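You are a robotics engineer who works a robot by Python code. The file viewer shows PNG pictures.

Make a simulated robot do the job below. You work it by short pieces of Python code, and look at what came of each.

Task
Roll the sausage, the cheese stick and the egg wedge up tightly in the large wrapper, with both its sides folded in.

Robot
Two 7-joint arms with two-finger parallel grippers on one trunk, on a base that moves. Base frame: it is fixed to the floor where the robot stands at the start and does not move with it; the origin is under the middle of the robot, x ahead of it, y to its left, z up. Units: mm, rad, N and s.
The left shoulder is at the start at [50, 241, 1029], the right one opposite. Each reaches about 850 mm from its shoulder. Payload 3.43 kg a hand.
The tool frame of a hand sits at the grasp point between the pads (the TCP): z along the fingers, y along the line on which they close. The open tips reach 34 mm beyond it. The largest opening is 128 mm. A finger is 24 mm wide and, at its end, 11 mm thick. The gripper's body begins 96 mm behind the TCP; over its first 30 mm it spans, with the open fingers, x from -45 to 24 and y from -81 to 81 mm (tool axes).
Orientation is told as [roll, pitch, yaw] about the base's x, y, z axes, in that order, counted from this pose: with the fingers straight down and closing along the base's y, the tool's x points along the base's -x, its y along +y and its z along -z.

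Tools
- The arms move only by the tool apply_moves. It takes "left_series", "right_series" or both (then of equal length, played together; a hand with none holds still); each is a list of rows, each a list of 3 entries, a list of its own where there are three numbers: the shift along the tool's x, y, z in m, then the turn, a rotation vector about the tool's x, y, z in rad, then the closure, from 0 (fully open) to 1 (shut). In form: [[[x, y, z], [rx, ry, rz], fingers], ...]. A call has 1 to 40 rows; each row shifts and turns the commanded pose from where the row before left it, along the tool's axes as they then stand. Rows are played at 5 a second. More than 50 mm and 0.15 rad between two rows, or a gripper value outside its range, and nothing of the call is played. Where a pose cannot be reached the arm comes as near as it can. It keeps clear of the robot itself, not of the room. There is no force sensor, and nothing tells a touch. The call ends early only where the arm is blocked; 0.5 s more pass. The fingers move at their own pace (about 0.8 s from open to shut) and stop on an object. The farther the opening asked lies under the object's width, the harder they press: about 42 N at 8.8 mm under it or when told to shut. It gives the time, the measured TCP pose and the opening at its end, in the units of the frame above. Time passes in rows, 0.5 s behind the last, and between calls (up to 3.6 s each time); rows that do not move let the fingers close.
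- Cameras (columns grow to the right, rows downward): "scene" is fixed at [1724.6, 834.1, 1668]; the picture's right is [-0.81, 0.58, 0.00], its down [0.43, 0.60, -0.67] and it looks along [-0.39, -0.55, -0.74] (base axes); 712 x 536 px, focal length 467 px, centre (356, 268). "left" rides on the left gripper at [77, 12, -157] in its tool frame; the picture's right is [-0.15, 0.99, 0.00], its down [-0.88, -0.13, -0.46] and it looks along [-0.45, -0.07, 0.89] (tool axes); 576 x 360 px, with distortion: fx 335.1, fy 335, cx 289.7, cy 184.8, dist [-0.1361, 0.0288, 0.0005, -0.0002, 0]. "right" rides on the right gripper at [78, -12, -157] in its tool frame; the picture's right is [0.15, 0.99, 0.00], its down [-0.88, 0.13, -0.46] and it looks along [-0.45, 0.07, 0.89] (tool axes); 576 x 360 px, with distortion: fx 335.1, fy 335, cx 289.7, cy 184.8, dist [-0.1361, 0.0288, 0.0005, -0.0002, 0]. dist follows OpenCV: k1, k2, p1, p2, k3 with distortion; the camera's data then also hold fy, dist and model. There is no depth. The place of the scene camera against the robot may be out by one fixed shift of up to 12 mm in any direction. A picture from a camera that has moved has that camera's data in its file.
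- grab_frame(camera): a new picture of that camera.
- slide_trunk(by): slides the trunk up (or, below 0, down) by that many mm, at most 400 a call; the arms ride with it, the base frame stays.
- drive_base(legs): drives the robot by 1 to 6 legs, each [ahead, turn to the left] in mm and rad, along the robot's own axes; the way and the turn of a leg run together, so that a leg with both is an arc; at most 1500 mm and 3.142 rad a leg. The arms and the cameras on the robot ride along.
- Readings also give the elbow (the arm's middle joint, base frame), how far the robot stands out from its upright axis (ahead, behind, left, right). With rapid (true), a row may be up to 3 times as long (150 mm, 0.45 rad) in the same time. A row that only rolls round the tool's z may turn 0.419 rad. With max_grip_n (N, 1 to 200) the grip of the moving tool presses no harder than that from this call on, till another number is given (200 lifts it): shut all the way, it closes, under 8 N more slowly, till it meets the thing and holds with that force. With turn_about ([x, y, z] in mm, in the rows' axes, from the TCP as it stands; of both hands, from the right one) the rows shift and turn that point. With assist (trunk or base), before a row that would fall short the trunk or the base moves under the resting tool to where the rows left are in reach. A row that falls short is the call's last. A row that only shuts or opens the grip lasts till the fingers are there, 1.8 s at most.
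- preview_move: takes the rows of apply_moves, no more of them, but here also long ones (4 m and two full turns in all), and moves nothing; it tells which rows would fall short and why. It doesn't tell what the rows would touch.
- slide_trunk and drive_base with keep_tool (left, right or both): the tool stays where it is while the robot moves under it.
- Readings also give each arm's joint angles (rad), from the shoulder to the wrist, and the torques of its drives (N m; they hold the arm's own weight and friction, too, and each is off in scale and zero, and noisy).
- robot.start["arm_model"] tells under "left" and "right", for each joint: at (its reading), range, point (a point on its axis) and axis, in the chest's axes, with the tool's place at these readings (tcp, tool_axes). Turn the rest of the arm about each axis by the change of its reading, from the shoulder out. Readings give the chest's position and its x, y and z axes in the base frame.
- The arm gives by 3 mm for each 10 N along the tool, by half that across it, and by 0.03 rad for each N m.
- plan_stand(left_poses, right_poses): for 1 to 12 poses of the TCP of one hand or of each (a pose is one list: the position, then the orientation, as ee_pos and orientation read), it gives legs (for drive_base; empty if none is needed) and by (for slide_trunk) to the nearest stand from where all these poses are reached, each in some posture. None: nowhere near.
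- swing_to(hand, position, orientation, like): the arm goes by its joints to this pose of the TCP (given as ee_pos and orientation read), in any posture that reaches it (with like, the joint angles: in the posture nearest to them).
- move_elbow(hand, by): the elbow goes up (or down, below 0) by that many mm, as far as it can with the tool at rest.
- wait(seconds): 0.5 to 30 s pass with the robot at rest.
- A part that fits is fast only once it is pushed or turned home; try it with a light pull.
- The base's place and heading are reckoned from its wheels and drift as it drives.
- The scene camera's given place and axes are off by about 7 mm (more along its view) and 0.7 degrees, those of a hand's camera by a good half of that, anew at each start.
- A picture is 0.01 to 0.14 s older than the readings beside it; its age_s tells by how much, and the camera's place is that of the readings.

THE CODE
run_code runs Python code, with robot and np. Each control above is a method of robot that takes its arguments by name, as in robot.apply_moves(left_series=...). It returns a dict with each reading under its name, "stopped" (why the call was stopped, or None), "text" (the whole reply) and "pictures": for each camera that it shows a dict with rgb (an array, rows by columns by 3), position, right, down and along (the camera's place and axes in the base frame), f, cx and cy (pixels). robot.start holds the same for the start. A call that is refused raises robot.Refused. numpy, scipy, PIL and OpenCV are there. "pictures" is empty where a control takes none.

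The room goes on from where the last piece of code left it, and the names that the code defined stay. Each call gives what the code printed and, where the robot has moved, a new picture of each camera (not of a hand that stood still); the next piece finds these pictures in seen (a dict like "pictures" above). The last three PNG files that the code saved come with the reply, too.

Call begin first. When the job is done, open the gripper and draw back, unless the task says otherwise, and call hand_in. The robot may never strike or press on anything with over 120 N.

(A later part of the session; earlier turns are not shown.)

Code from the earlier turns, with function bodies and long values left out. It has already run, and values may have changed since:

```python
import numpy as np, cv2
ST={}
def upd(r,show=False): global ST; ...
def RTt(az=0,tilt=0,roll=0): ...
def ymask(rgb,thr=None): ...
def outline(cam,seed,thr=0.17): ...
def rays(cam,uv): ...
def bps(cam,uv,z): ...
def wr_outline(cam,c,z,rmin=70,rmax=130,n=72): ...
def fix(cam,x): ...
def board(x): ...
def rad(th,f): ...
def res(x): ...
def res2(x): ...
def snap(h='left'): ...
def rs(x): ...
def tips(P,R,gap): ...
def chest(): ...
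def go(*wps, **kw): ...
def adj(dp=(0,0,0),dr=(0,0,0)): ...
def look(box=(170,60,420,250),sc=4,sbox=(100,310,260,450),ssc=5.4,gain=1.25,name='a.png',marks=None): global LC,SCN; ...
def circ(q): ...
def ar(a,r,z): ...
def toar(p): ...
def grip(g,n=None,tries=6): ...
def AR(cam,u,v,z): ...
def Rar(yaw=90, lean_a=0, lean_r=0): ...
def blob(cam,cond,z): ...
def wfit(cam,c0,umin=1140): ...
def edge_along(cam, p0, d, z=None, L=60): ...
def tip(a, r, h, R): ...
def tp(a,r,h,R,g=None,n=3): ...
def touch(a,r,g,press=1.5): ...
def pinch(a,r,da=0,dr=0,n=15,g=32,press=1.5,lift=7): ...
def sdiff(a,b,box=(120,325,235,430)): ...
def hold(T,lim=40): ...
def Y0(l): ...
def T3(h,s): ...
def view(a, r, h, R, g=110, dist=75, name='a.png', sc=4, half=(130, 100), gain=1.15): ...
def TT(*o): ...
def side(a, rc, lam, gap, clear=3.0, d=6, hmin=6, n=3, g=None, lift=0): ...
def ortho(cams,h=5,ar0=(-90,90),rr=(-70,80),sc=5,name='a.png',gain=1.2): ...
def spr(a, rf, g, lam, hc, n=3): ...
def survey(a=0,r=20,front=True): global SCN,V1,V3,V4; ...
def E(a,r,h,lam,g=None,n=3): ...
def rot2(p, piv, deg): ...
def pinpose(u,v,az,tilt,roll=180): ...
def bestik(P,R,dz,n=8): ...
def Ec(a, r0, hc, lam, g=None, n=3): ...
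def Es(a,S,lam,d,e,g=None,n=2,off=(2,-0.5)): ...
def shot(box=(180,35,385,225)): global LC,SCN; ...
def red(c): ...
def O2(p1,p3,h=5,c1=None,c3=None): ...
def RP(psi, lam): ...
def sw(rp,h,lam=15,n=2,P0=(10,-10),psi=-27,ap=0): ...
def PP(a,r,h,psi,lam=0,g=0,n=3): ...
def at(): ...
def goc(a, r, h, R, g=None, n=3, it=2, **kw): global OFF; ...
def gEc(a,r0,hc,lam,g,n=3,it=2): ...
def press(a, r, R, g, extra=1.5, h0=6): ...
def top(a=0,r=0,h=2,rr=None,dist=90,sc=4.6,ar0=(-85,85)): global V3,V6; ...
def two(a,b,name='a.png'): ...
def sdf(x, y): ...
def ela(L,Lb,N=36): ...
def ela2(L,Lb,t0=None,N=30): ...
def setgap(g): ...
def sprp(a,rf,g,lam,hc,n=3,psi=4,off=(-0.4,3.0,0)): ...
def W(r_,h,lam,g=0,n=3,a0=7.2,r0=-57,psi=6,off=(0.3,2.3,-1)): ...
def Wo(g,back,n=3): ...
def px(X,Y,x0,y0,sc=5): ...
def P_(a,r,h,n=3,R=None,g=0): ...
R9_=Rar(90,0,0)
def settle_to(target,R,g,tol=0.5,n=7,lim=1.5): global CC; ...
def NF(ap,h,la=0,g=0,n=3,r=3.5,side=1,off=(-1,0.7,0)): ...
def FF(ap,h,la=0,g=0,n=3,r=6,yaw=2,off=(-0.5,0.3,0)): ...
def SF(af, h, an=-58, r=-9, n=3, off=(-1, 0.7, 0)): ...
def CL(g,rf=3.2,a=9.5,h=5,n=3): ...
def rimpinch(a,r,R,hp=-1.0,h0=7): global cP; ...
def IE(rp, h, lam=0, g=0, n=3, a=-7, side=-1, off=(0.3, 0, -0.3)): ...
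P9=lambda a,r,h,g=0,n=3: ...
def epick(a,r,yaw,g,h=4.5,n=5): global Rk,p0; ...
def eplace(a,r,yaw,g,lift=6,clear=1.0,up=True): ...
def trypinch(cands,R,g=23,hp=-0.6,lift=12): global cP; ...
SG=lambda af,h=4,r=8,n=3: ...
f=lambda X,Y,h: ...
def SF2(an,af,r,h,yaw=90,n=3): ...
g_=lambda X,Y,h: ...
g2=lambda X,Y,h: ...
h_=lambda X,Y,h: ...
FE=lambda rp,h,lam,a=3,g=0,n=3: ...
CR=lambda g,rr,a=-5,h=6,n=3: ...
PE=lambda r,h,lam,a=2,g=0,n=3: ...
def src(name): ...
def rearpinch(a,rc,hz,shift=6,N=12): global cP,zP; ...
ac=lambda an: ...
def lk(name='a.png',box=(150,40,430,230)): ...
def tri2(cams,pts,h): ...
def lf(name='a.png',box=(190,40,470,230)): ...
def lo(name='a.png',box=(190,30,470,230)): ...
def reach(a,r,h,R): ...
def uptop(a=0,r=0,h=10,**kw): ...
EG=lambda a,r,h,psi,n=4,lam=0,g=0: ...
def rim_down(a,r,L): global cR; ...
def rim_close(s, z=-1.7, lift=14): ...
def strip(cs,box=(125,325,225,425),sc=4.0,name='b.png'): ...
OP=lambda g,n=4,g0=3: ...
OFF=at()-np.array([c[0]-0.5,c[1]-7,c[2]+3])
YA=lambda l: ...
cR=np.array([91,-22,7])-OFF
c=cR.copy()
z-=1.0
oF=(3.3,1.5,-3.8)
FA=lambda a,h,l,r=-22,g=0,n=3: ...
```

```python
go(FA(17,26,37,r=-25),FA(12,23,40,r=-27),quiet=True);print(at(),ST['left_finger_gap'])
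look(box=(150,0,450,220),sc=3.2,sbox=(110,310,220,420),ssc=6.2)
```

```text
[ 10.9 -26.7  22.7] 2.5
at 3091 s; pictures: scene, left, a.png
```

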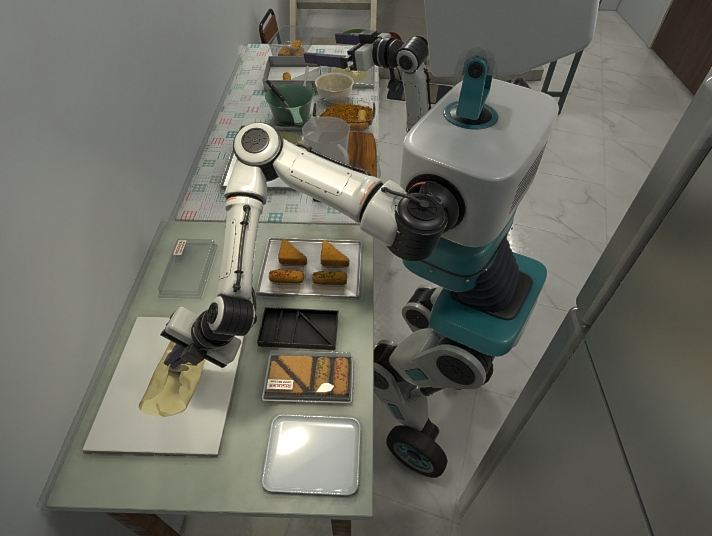

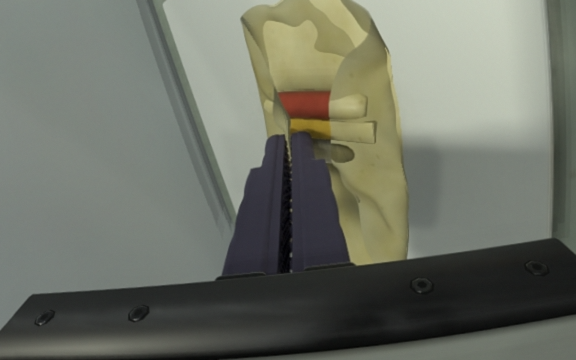

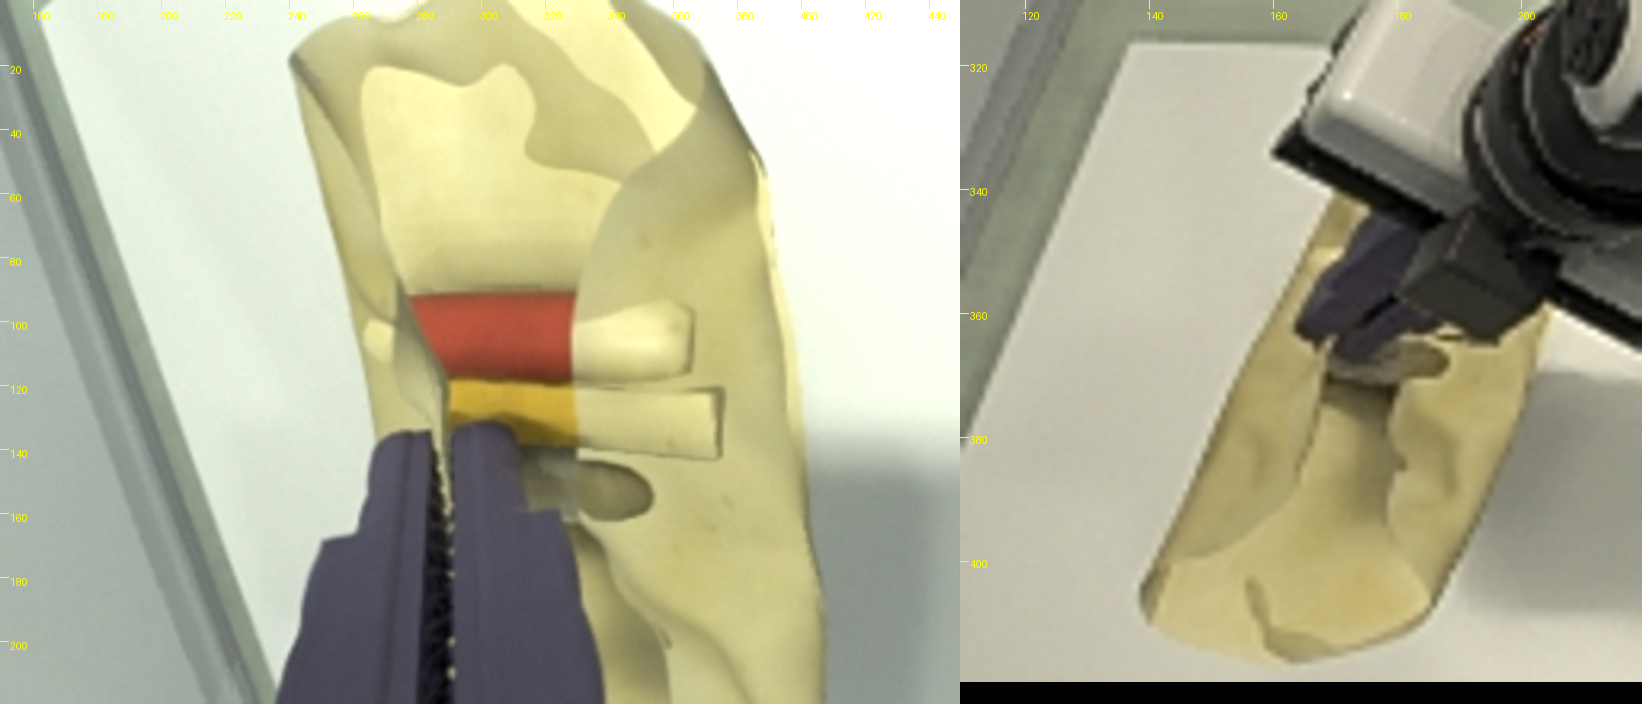

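```python
go(FA(12,24.5,40,r=-27,g=8),FA(12,24.5,40,r=-27,g=8),quiet=True,max_grip_n=200)
go(FA(2,27,38,r=-27,g=8),FA(-10,33,34,r=-27,g=8),FA(-15,60,15,r=-27,g=8),quiet=True)
upd(robot.wait(seconds=1.5))
go(tp(0,-15,95,R9_,100,4),quiet=True,astep=0.14)
top(0,-17,h=10)
```

```text
at 3100 s; pictures: scene, left, a.png
```

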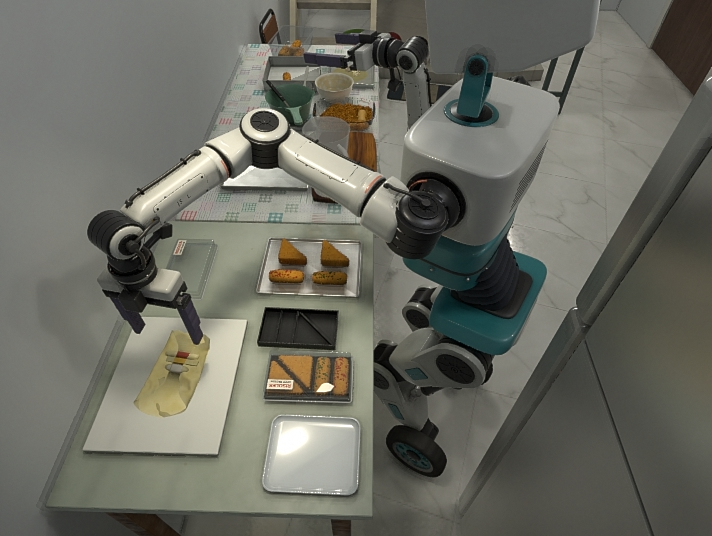

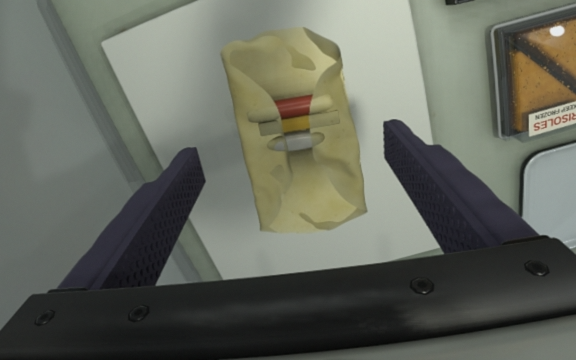

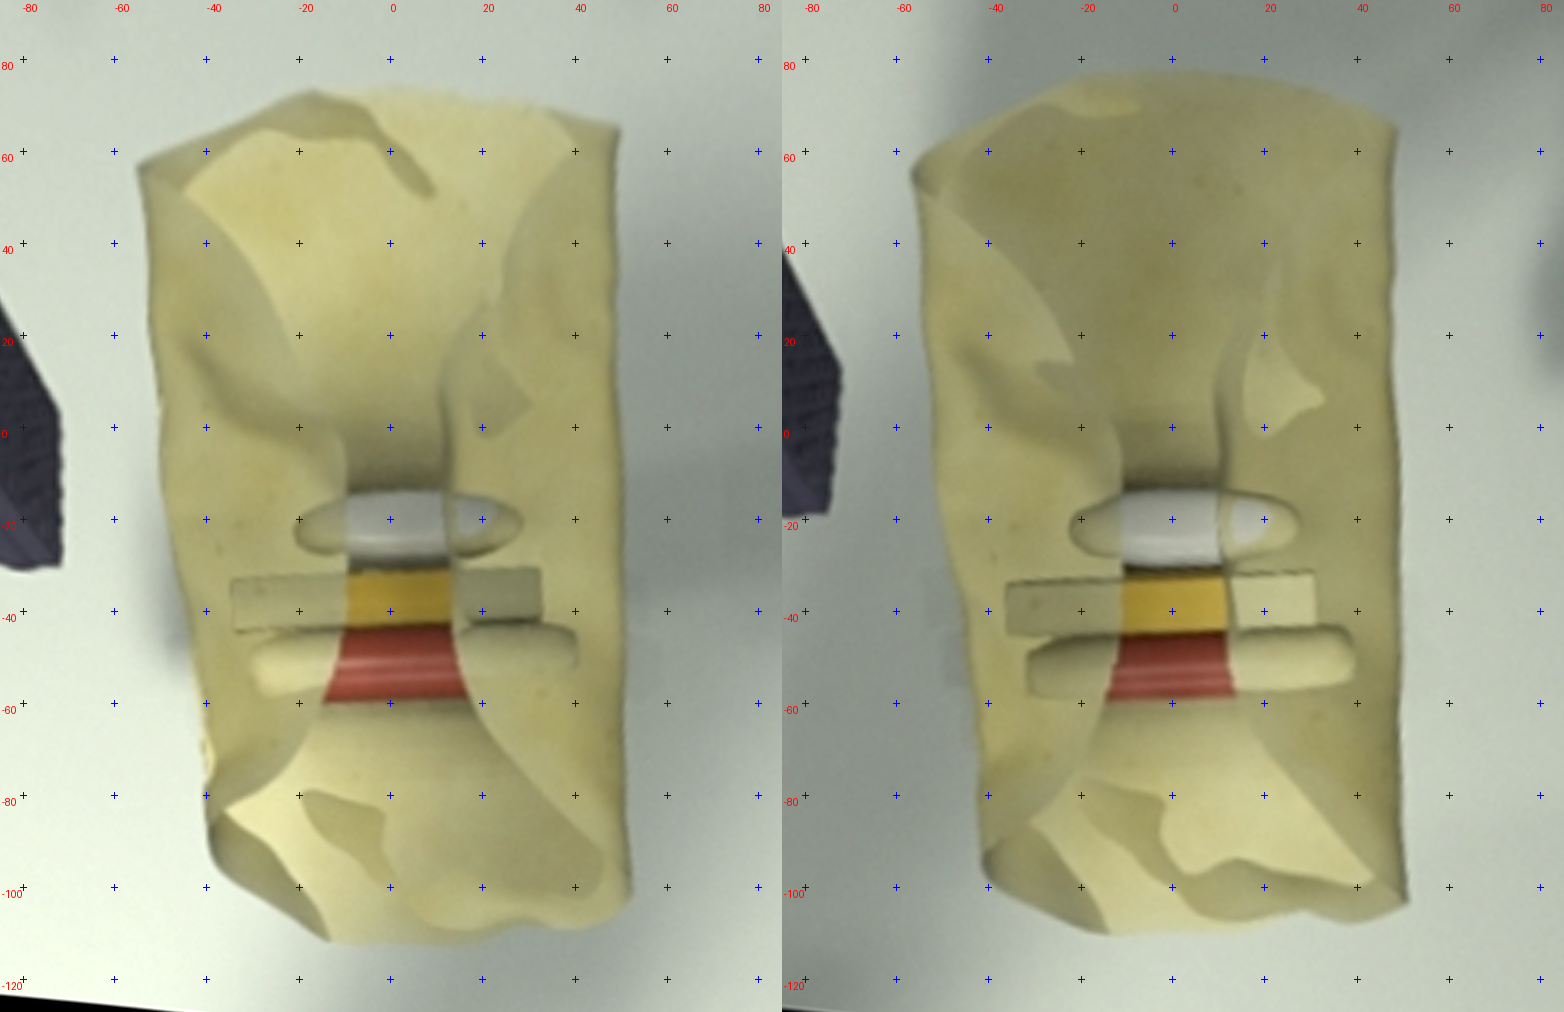

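```python
go(tp(-3,35,45,R9_,120,4),quiet=True,max_grip_n=200);setgap(120)
goc(-3,35,22,R9_,120,n=3,it=1)
goc(-3,35,4.5,R9_,120,n=4,it=2);oS=OFF.copy()
go(SF2(-55,52,35,4.2),SF2(-48,48,35,4.2),SF2(-42,45,35,4.2),SF2(-38,44,35,4.2),SF2(-38,44,35,4.2,n=1),quiet=True,max_grip_n=200);print(at(),ST['left_finger_gap'])
look(box=(140,0,450,230),sc=3.2,sbox=(120,320,230,430),ssc=6.2,name='b.png')
go(SF2(-50,51,35,4.5),SF2(-58,56,35,6),SF2(-58,56,35,45),quiet=True)
uptop(0,-17,h=10)
```

```text
gap set 119.7
at [-4.3 33.5 21.4] off [ 2.7  0.8 -4.8] gap 119.7
at [-2.8 34.6  5.6] off [ 2.9  2.  -4.1] gap 119.7
[ 3.2 34.7  3.8] 82.2
at 3116 s; pictures: scene, b.png, a.png
```

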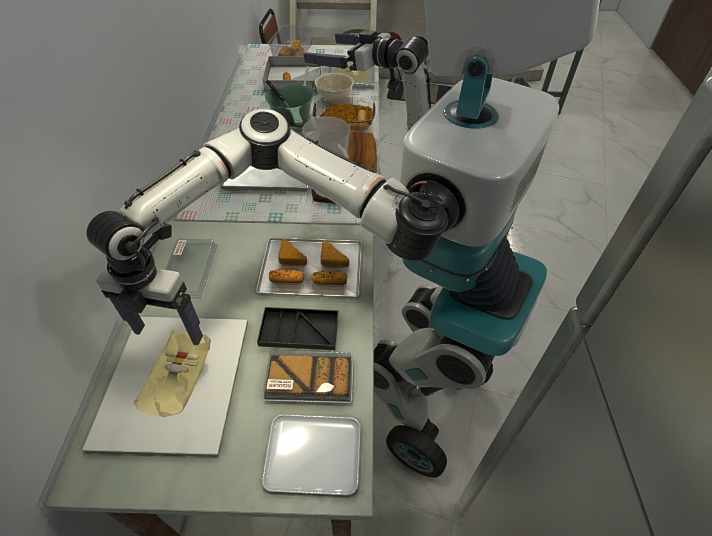

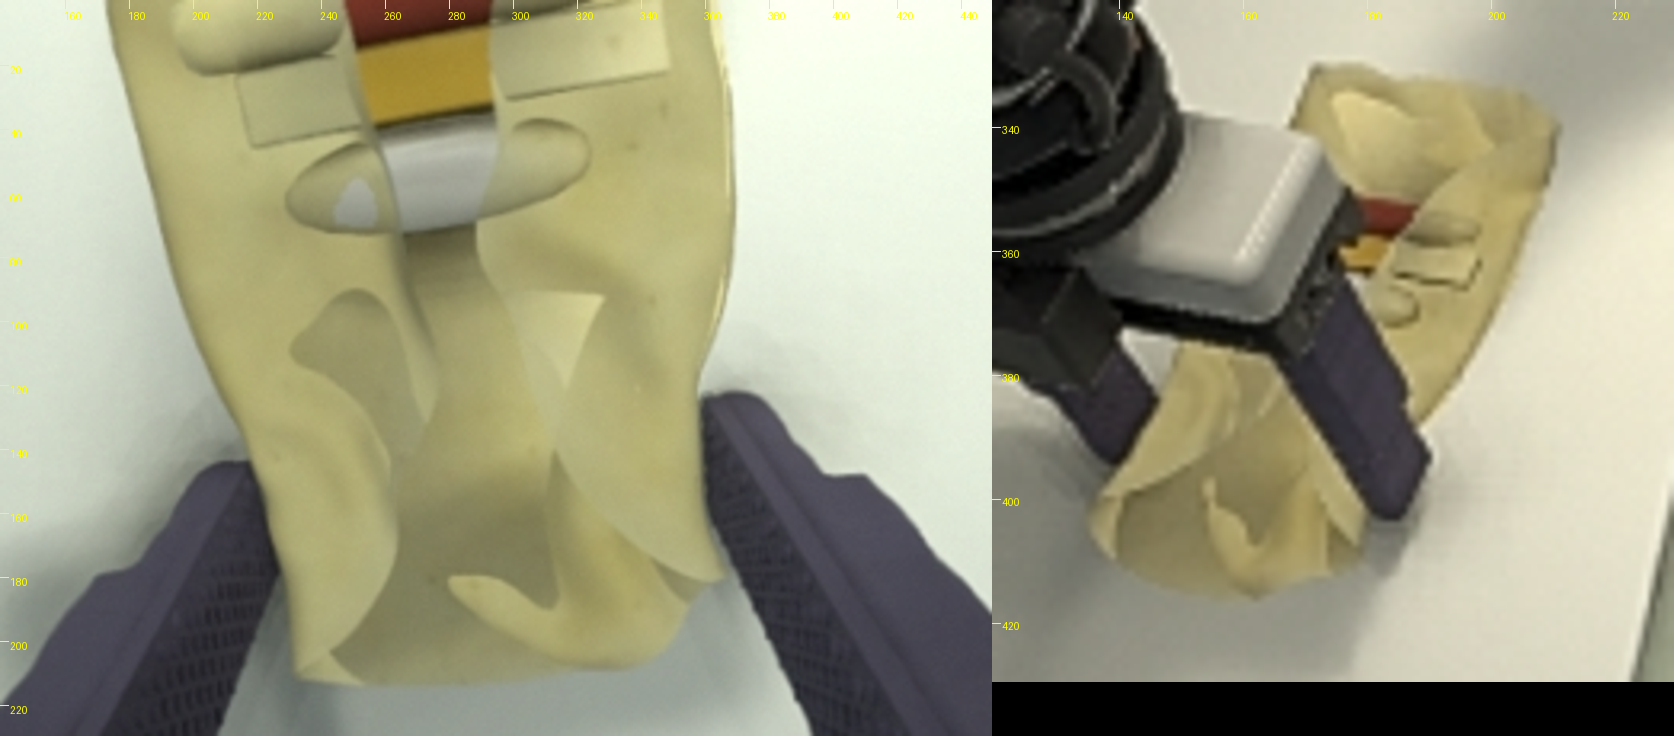

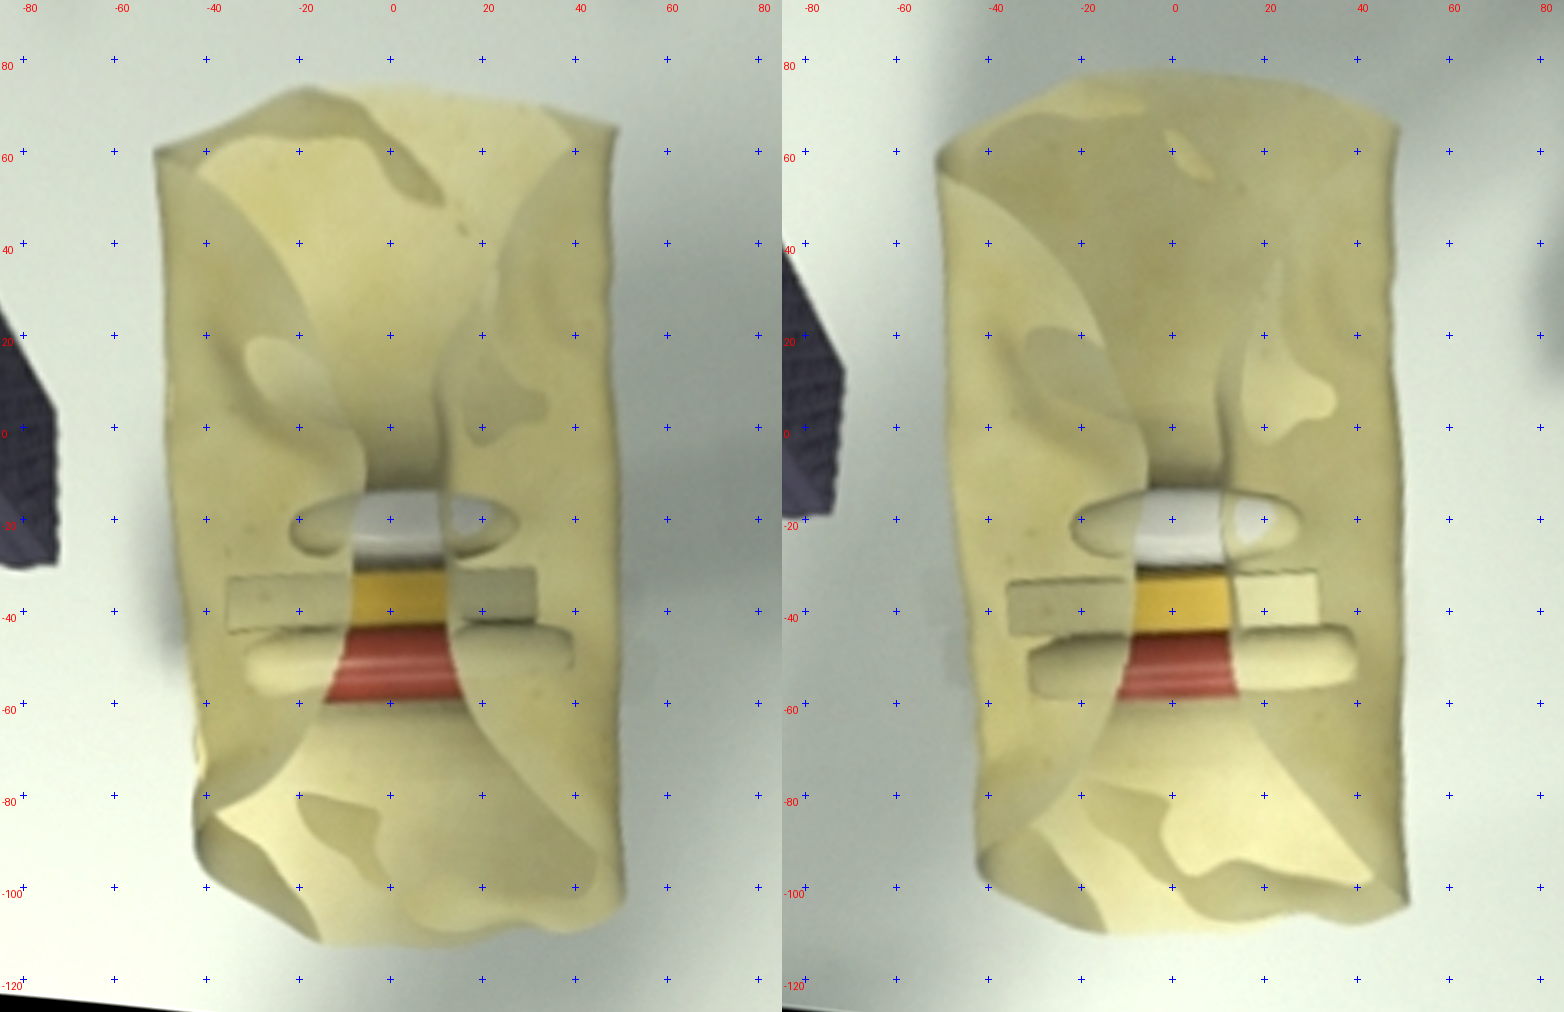

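```python
go(tp(0,-60,95,R9_,60,4),quiet=True)
go(tp(3,-95,95,Y0(0),30,4),quiet=True,astep=0.14)
rim_down(3,-109,3)
look(box=(190,40,470,230),sc=3.5,sbox=(130,300,240,410),ssc=6.2,name='b.png')
rim_close(1)
look(box=(190,40,470,230),sc=3.5,sbox=(130,300,240,410),ssc=6.2)
```

```text
gap set 24.2
at [   3.8 -108.9   19. ] off [ 3.7  2.1 -3.1] gap 24.2
at [   3.8 -108.9    6.2] off [ 4.3  0.8 -5.2] gap 24.2
down [   2.5 -109.4   -0.1]
up [  2.4 -98.9  10.1] 2.2
at 3136 s; pictures: scene, left, b.png, a.png
```

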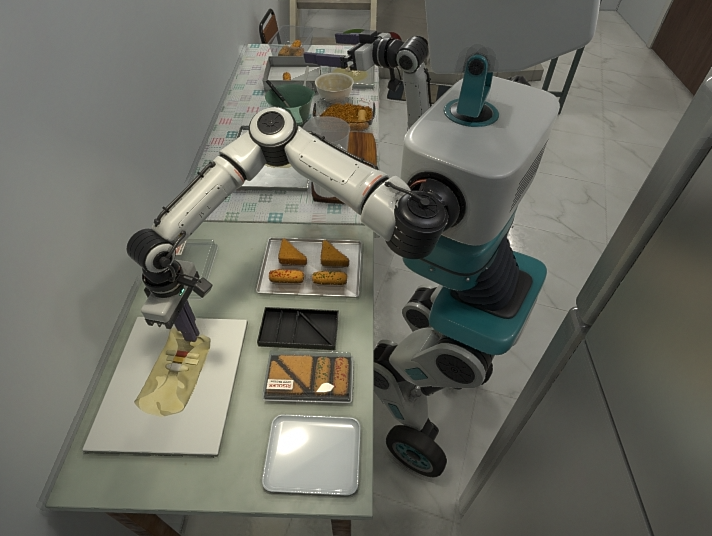

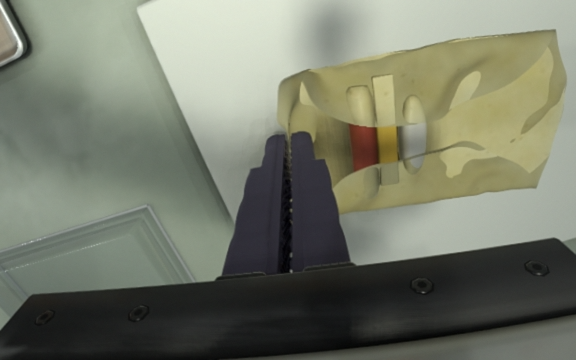

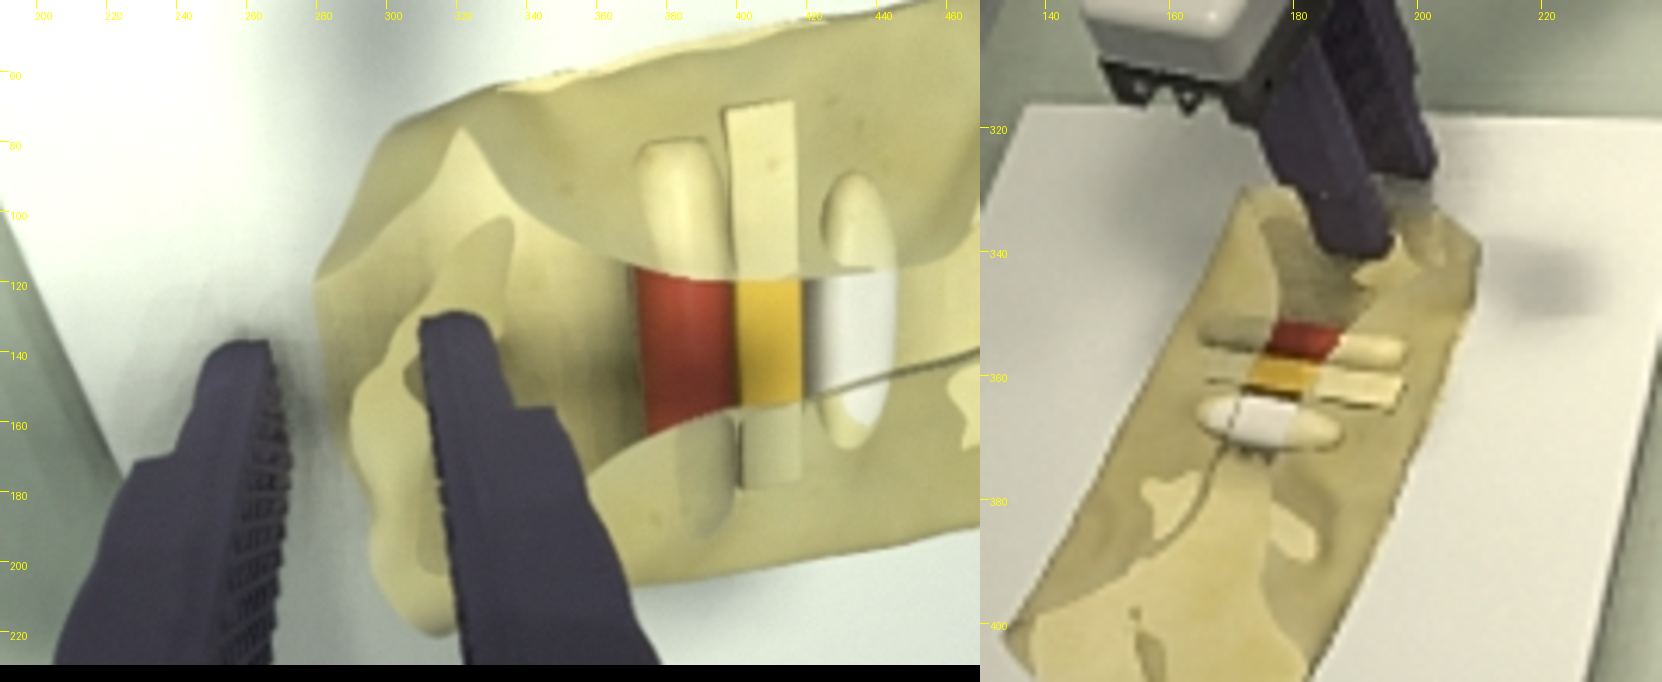

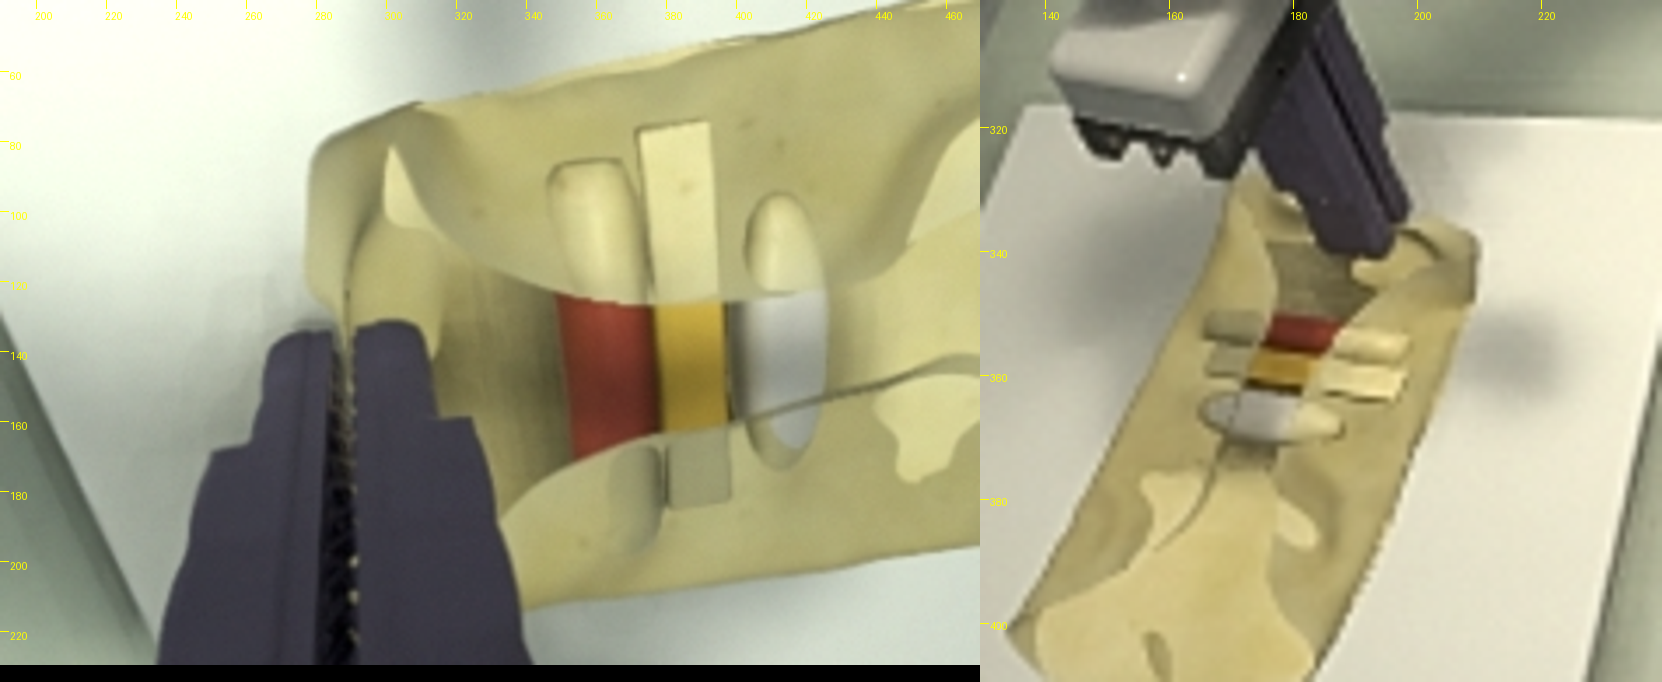

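```python
oP=(3.0,0.8,-3.3)
go(PE(-91,25,0,3),PE(-81,36,-4,3),PE(-68,42,-9,3),PE(-55,42,-15,3),quiet=True);print(at(),ST['left_finger_gap'])
look(box=(190,40,470,230),sc=3.5,sbox=(130,310,240,420),ssc=6.2,name='b.png')
go(PE(-44,39,-22,3),PE(-35,33,-29,3),PE(-30,27,-35,3),quiet=True);print(at(),ST['left_finger_gap'])
look(box=(190,40,430,220),sc=4,sbox=(135,320,230,415),ssc=7.5)
```

```text
[  3.3 -53.5  40.9] 2.2
[  2.2 -28.9  25. ] 2.2
at 3141 s; pictures: scene, left, b.png, a.png
```

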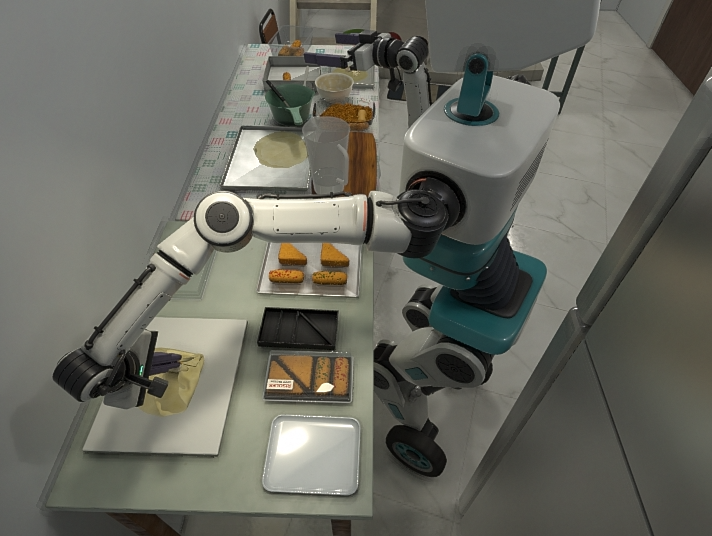

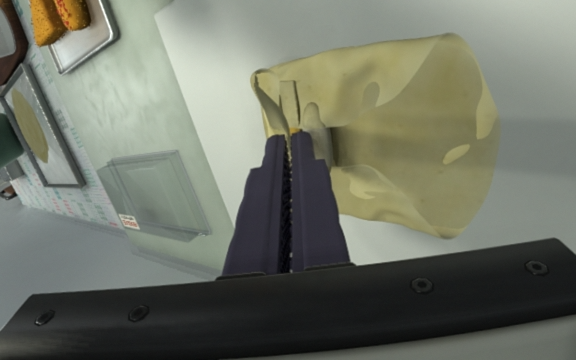

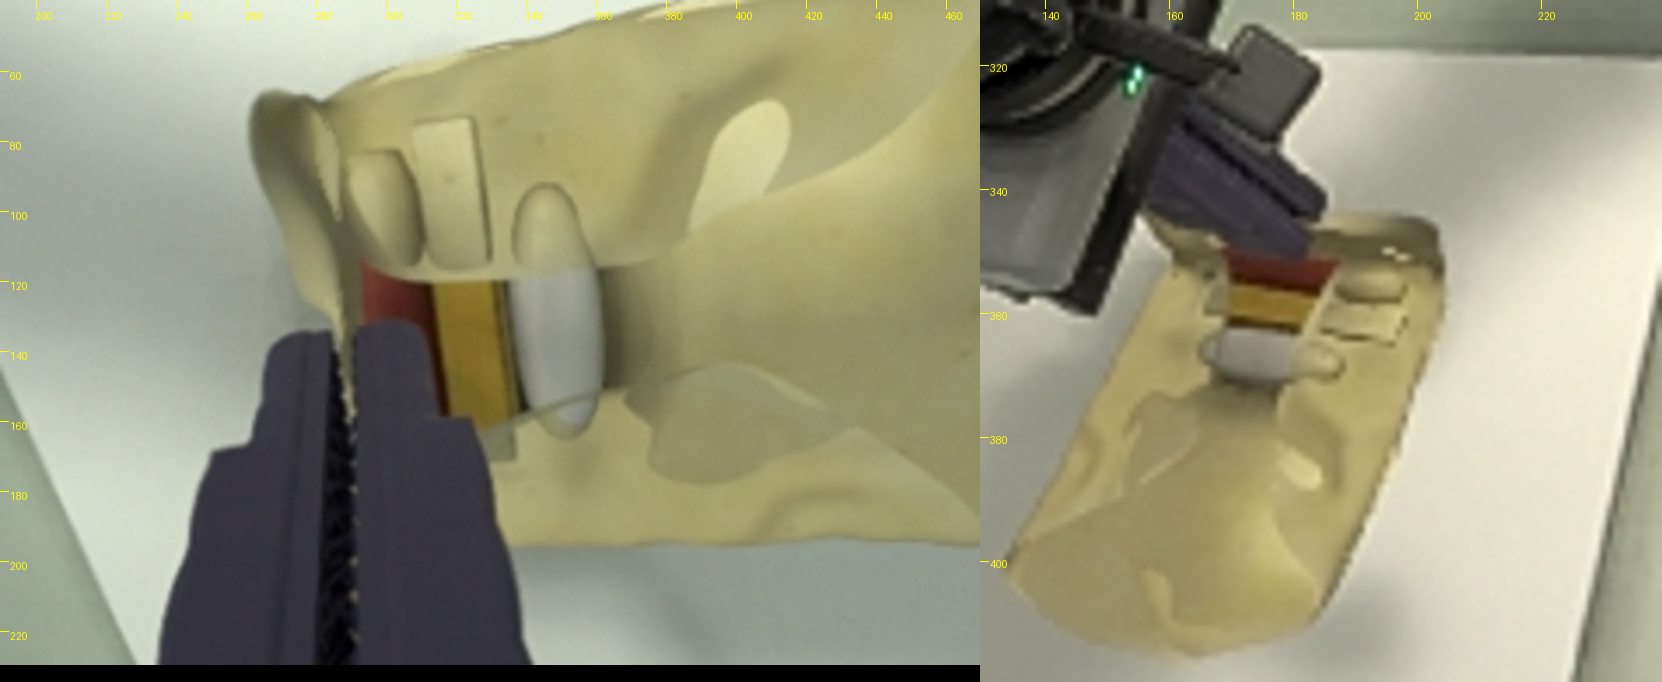

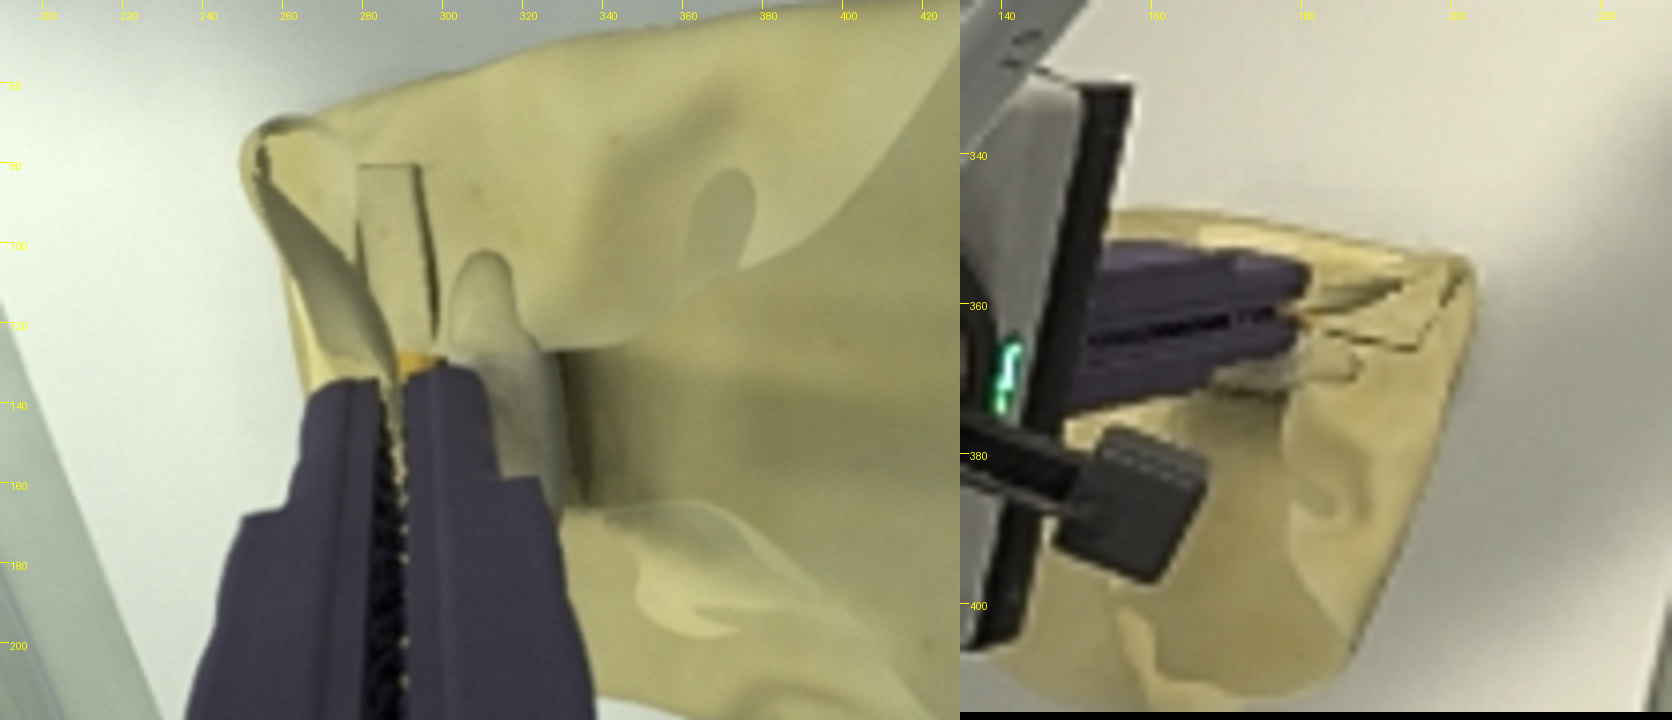

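```python
for n in ['PE','go','tp','at','goc','settle_to','setgap','grip','rim_down','rim_close','uptop','top','view','look','strip','ortho','Y0','Rar','RP','SF2','reach']:
    try:
        print(src(n))
    except Exception as e:
        print(n,'ERR',e)
print(at())
```

```text
('code377', 'PE=lambda r,h,lam,a=2,g=0,n=3: tp(a-oP[0],r-oP[1],h-oP[2],Y0(lam),g,n)\n')
('code29', 'def go(*wps,**kw):\n    # wps: (pos in table frame or None, R or None, gap mm or None[, n rows])\n    w=[(None if p[0] is None else T2B(p[0]),p[1] if len(p)>1 else None,None if len(p)<3 or p[2] is None else gap2c(p[2]))+tuple(p[3:]) for p in wps]\n    return mv(left=w,usecmd=True,**kw)\n')
('code56', 'def tp(a,r,h,R,g=None,n=3): return (tip(a,r,h,R),R,g,n)\n')
('code191', "def at():\n    p,R=tcp('left');t=toar(B2T(p+34*R[:,2]));t[2]-=793.2;return np.round(t,1)\n")
('code191', "def goc(a,r,h,R,g=None,n=3,it=2,**kw):\n    # go to a fingertip pose in free air and trim off the arm's error\n    global OFF\n    for i in range(it):\n        c=np.array([a,r,h])-OFF\n        go(tp(*c,R,g,n if i==0 else 2),quiet=True,**kw);OFF=at()-c\n        if np.abs(at()-[a,r,h]).max()<0.7: break\n    print('at',at(),'off',np.round(OFF,1),'gap',ST['left_finger_gap'])\n")
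('code261', "def settle_to(target,R,g,tol=0.5,n=7,lim=1.5):\n    global CC\n    CC=at()-OFF\n    for i in range(n):\n        p=at()\n        if p[2]<target[2]+tol: break\n        CC[:2]+=0.5*(np.array(target[:2])-p[:2]);CC[2]-=min(lim,p[2]-target[2])\n        go(tp(*CC,R,g,2),quiet=True)\n    print('settled',at())\n")
('code214', "def setgap(g):\n    for i in range(5):\n        upd(robot.apply_moves(left_series=[[[0,0,0],[0,0,0],gap2c(g)]],max_grip_n=200));GR['left']=gap2c(g)\n        if abs(ST['left_finger_gap']-g)<1.2: break\n    print('gap set',ST['left_finger_gap'])\n")
('code35', "def grip(g,n=None,tries=6):\n    kw={} if n is None else {'max_grip_n':n}\n    last=None\n    for i in range(tries):\n        r=upd(robot.apply_moves(left_series=[[[0,0,0],[0,0,0],gap2c(g)]],**kw));GR['left']=gap2c(g)\n        cur=ST['left_finger_gap']\n        if abs(cur-g)<2.0 and g>0 or (last is not None and abs(cur-last)<0.5): break\n        last=cur\n    print('gap',cur)\n")
('code476', 'def rim_down(a,r,L):\n    global cR\n    go(tp(a,r,40,Y0(L),24,4),quiet=True,max_grip_n=200);setgap(23)\n    goc(a,r,18,Y0(L),23,n=3,it=1)\n    goc(a,r,7,Y0(L),23,n=4,it=2)\n    cR=np.array([a,r,7])-OFF\n')
('code476', "def rim_close(s,z=-1.7,lift=14):\n    # s=+1: front rim (inward is +r); s=-1: rear rim\n    c=cR\n    go(tp(c[0],c[1],2.5,Y0(3*s),23,2),tp(c[0],c[1],0,Y0(3*s),23,2),tp(c[0],c[1],z,Y0(3*s),23,2),quiet=True);print('down',at())\n    go(tp(c[0],c[1]+4.5*s,z,Y0(3*s),14,3),tp(c[0],c[1]+4.5*s,z,Y0(3*s),13,2),quiet=True,max_grip_n=15)\n    go(tp(c[0],c[1]+5*s,z,Y0(2*s),12,2),tp(c[0],c[1]+6.5*s,z,Y0(2*s),6,3),quiet=True,max_grip_n=15)\n    go(tp(c[0],c[1]+8*s,z,Y0(2*s),0,3),tp(c[0],c[1]+8*s,z,Y0(2*s),0,2),quiet=True,max_grip_n=15)\n    go(tp(c[0],c[1]+11*s,lift,Y0(0),0,3),quiet=True);print('up',at(),ST['left_finger_gap'])\n")
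('code458', "def uptop(a=0,r=0,h=10,**kw):\n    go(tp(a,r,95,tcp('left')[1],None,3),quiet=True,max_grip_n=200)\n    go(tp(a,r,95,Rar(90,0,0),100,5),quiet=True,astep=0.14)\n    top(a,r,h=h,**kw)\n")
('code205', 'def top(a=0,r=0,h=2,rr=None,dist=90,sc=4.6,ar0=(-85,85)):\n    global V3,V6\n    V6=view(a,r+10,10,Rar(90,0,-24),dist=dist,name=None)\n    V3=view(a,r,10,Rar(90,0,0),dist=dist,name=None)\n    ortho([V3,V6],rr=rr or (r-110,r+110),ar0=ar0,sc=sc,h=h)\n')
('code106', "def view(a,r,h,R,g=110,dist=75,name='a.png',sc=4,half=(130,100),gain=1.15):\n    # put the point (a,r,h) near the picture centre; fingertips 'dist' short of it along the tool z\n    P=ar(a,r,793.2+h);z=B2T(R[:,2]);x=B2T(R[:,0])\n    T=P-z*(dist+34)+x*(0.35*dist)\n    go((T,R,g,3),quiet=True,step=30)\n    c=snap();u,v=proj(c,[T2B(P)])[0];u=int(u);v=int(v)\n    box=(max(0,u-half[0]),max(0,v-half[1]),min(576,u+half[0]),min(360,v+half[1]))\n    crop(c,box,sc,name=name,gain=gain,grid=20);return c\n")
('code30', "def look(box=(170,60,420,250),sc=4,sbox=(100,310,260,450),ssc=5.4,gain=1.25,name='a.png',marks=None):\n    global LC,SCN\n    LC=snap();SCN=fix(grab('scene'),SE)\n    a=crop(LC,box,sc,name=None,gain=gain,grid=20,marks=marks);b=crop(SCN,sbox,ssc,name=None,gain=1.15,grid=20,marks=marks)\n    I=Image.new('RGB',(a.width+b.width,max(a.height,b.height)));I.paste(a,(0,0));I.paste(b,(a.width,0));I.save(name)\n")
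('code481', "def strip(cs,box=(125,325,225,425),sc=4.0,name='b.png'):\n    ims=[crop(c_,box,sc,name=None,gain=1.15,grid=20) for c_ in cs]\n    I=Image.new('RGB',(ims[0].width*len(ims),ims[0].height))\n    for i,m in enumerate(ims): I.paste(m,(i*ims[0].width,0))\n    I.save(name)\n")
('code122', "def ortho(cams,h=5,ar0=(-90,90),rr=(-70,80),sc=5,name='a.png',gain=1.2):\n    A,R_=np.meshgrid(np.arange(ar0[0],ar0[1],1/sc),np.arange(rr[1],rr[0],-1/sc))\n    t=np.radians(AZ);Pt=np.stack([WC[0]+A*np.cos(t)-R_*np.sin(t),WC[1]+A*np.sin(t)+R_*np.cos(t),0*A+793.2+h],-1).reshape(-1,3)\n    Pb=Pt@RT.T;out=[]\n    for c in cams:\n        uv=proj(c,Pb).astype(np.float32).reshape(*A.shape,2)\n        im=cv2.remap(np.clip(c['rgb']*gain,0,255).astype(np.uint8),uv[...,0],uv[...,1],cv2.INTER_CUBIC)\n        I=Image.fromarray(im);d=ImageDraw.Draw(I)\n        for a in range(-80,81,20):\n            for r in range(-140,141,20):\n                x=(a-ar0[0])*sc;y=(rr[1]-r)*sc;d.line([(x-3,y),(x+3,y)],fill='blue');d.line([(x,y-3),(x,y+3)],fill='blue')\n                if a==-80: d.text((2,y),str(r),fill='red')\n            d.text(((a-ar0[0])*sc,2),str(a),fill='red')\n        out.append(I)\n    W=sum(i.width for i in out);I=Image.new('RGB',(W,out[0].height));x=0\n    for i in out: I.paste(i,(x,0));x+=i.width\n    I.save(name)\n")
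('code85', 'def Y0(l): return Rar(0,0,l)\n')
('code44', 'def Rar(yaw=90,lean_a=0,lean_r=0):\n    # yaw: tool azimuth relative to a; lean_a>0: fingers point toward +a; lean_r>0: fingers point toward +r\n    A=T2B([np.cos(np.radians(AZ)),np.sin(np.radians(AZ)),0]);Rr_=np.cross(Zt,A)\n    return Rot.from_rotvec(A*np.radians(lean_r)).as_matrix()@Rot.from_rotvec(-Rr_*np.radians(lean_a)).as_matrix()@RTt(AZ+yaw,0,0)\n')
('code183', "def RP(psi,lam):\n    # closing along r' (r turned by psi about z), leaning lam toward +r'\n    return Rot.from_rotvec(Zt*np.radians(psi)).as_matrix()@Y0(lam)\n")
('code352', 'def SF2(an,af,r,h,yaw=90,n=3): return tp((af+an)/2-oS[0],r-oS[1],h-oS[2],Rar(yaw,0,0),af-an,n)\n')
('code437', "def reach(a,r,h,R):\n    P,R0=tcp('left');Pt=T2B(tip(a,r,h,R))\n    d=R0.T@(Pt-P)/1000;w=Rot.from_matrix(R0.T@R).as_rotvec()\n    return robot.preview_move(left_series=[[list(map(float,d)),list(map(float,w)),0.5]])['text']\n")
[  2.2 -28.9  25. ]
at 3141 s; pictures: none, as the robot has not moved
```

```python
look()
print(ST['left_finger_gap'])
```

```text
2.2
at 3141 s; pictures: a.png
```

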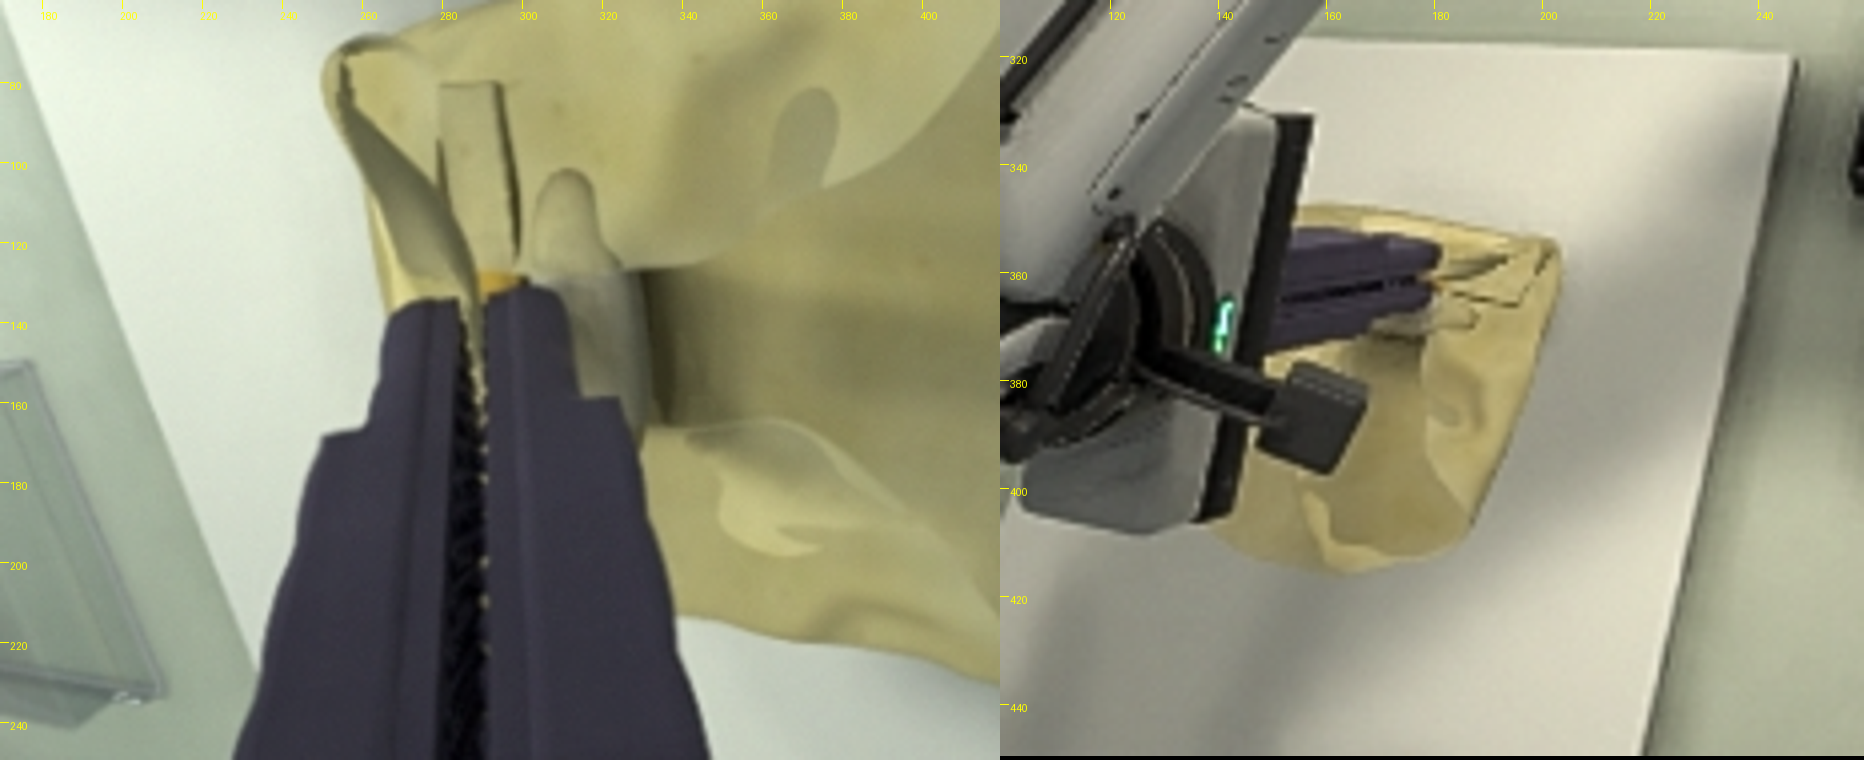

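```python
go(PE(-28,23.5,-38,3),quiet=True);print(at(),ST['left_finger_gap'])
go(PE(-27,21,-41,3),quiet=True);print(at(),ST['left_finger_gap'])
look(box=(190,40,440,250))
```

```text
[  2.7 -27.8  22.6] 2.2
[  4.2 -28.   20.9] 2.2
at 3143 s; pictures: scene, left, a.png
```

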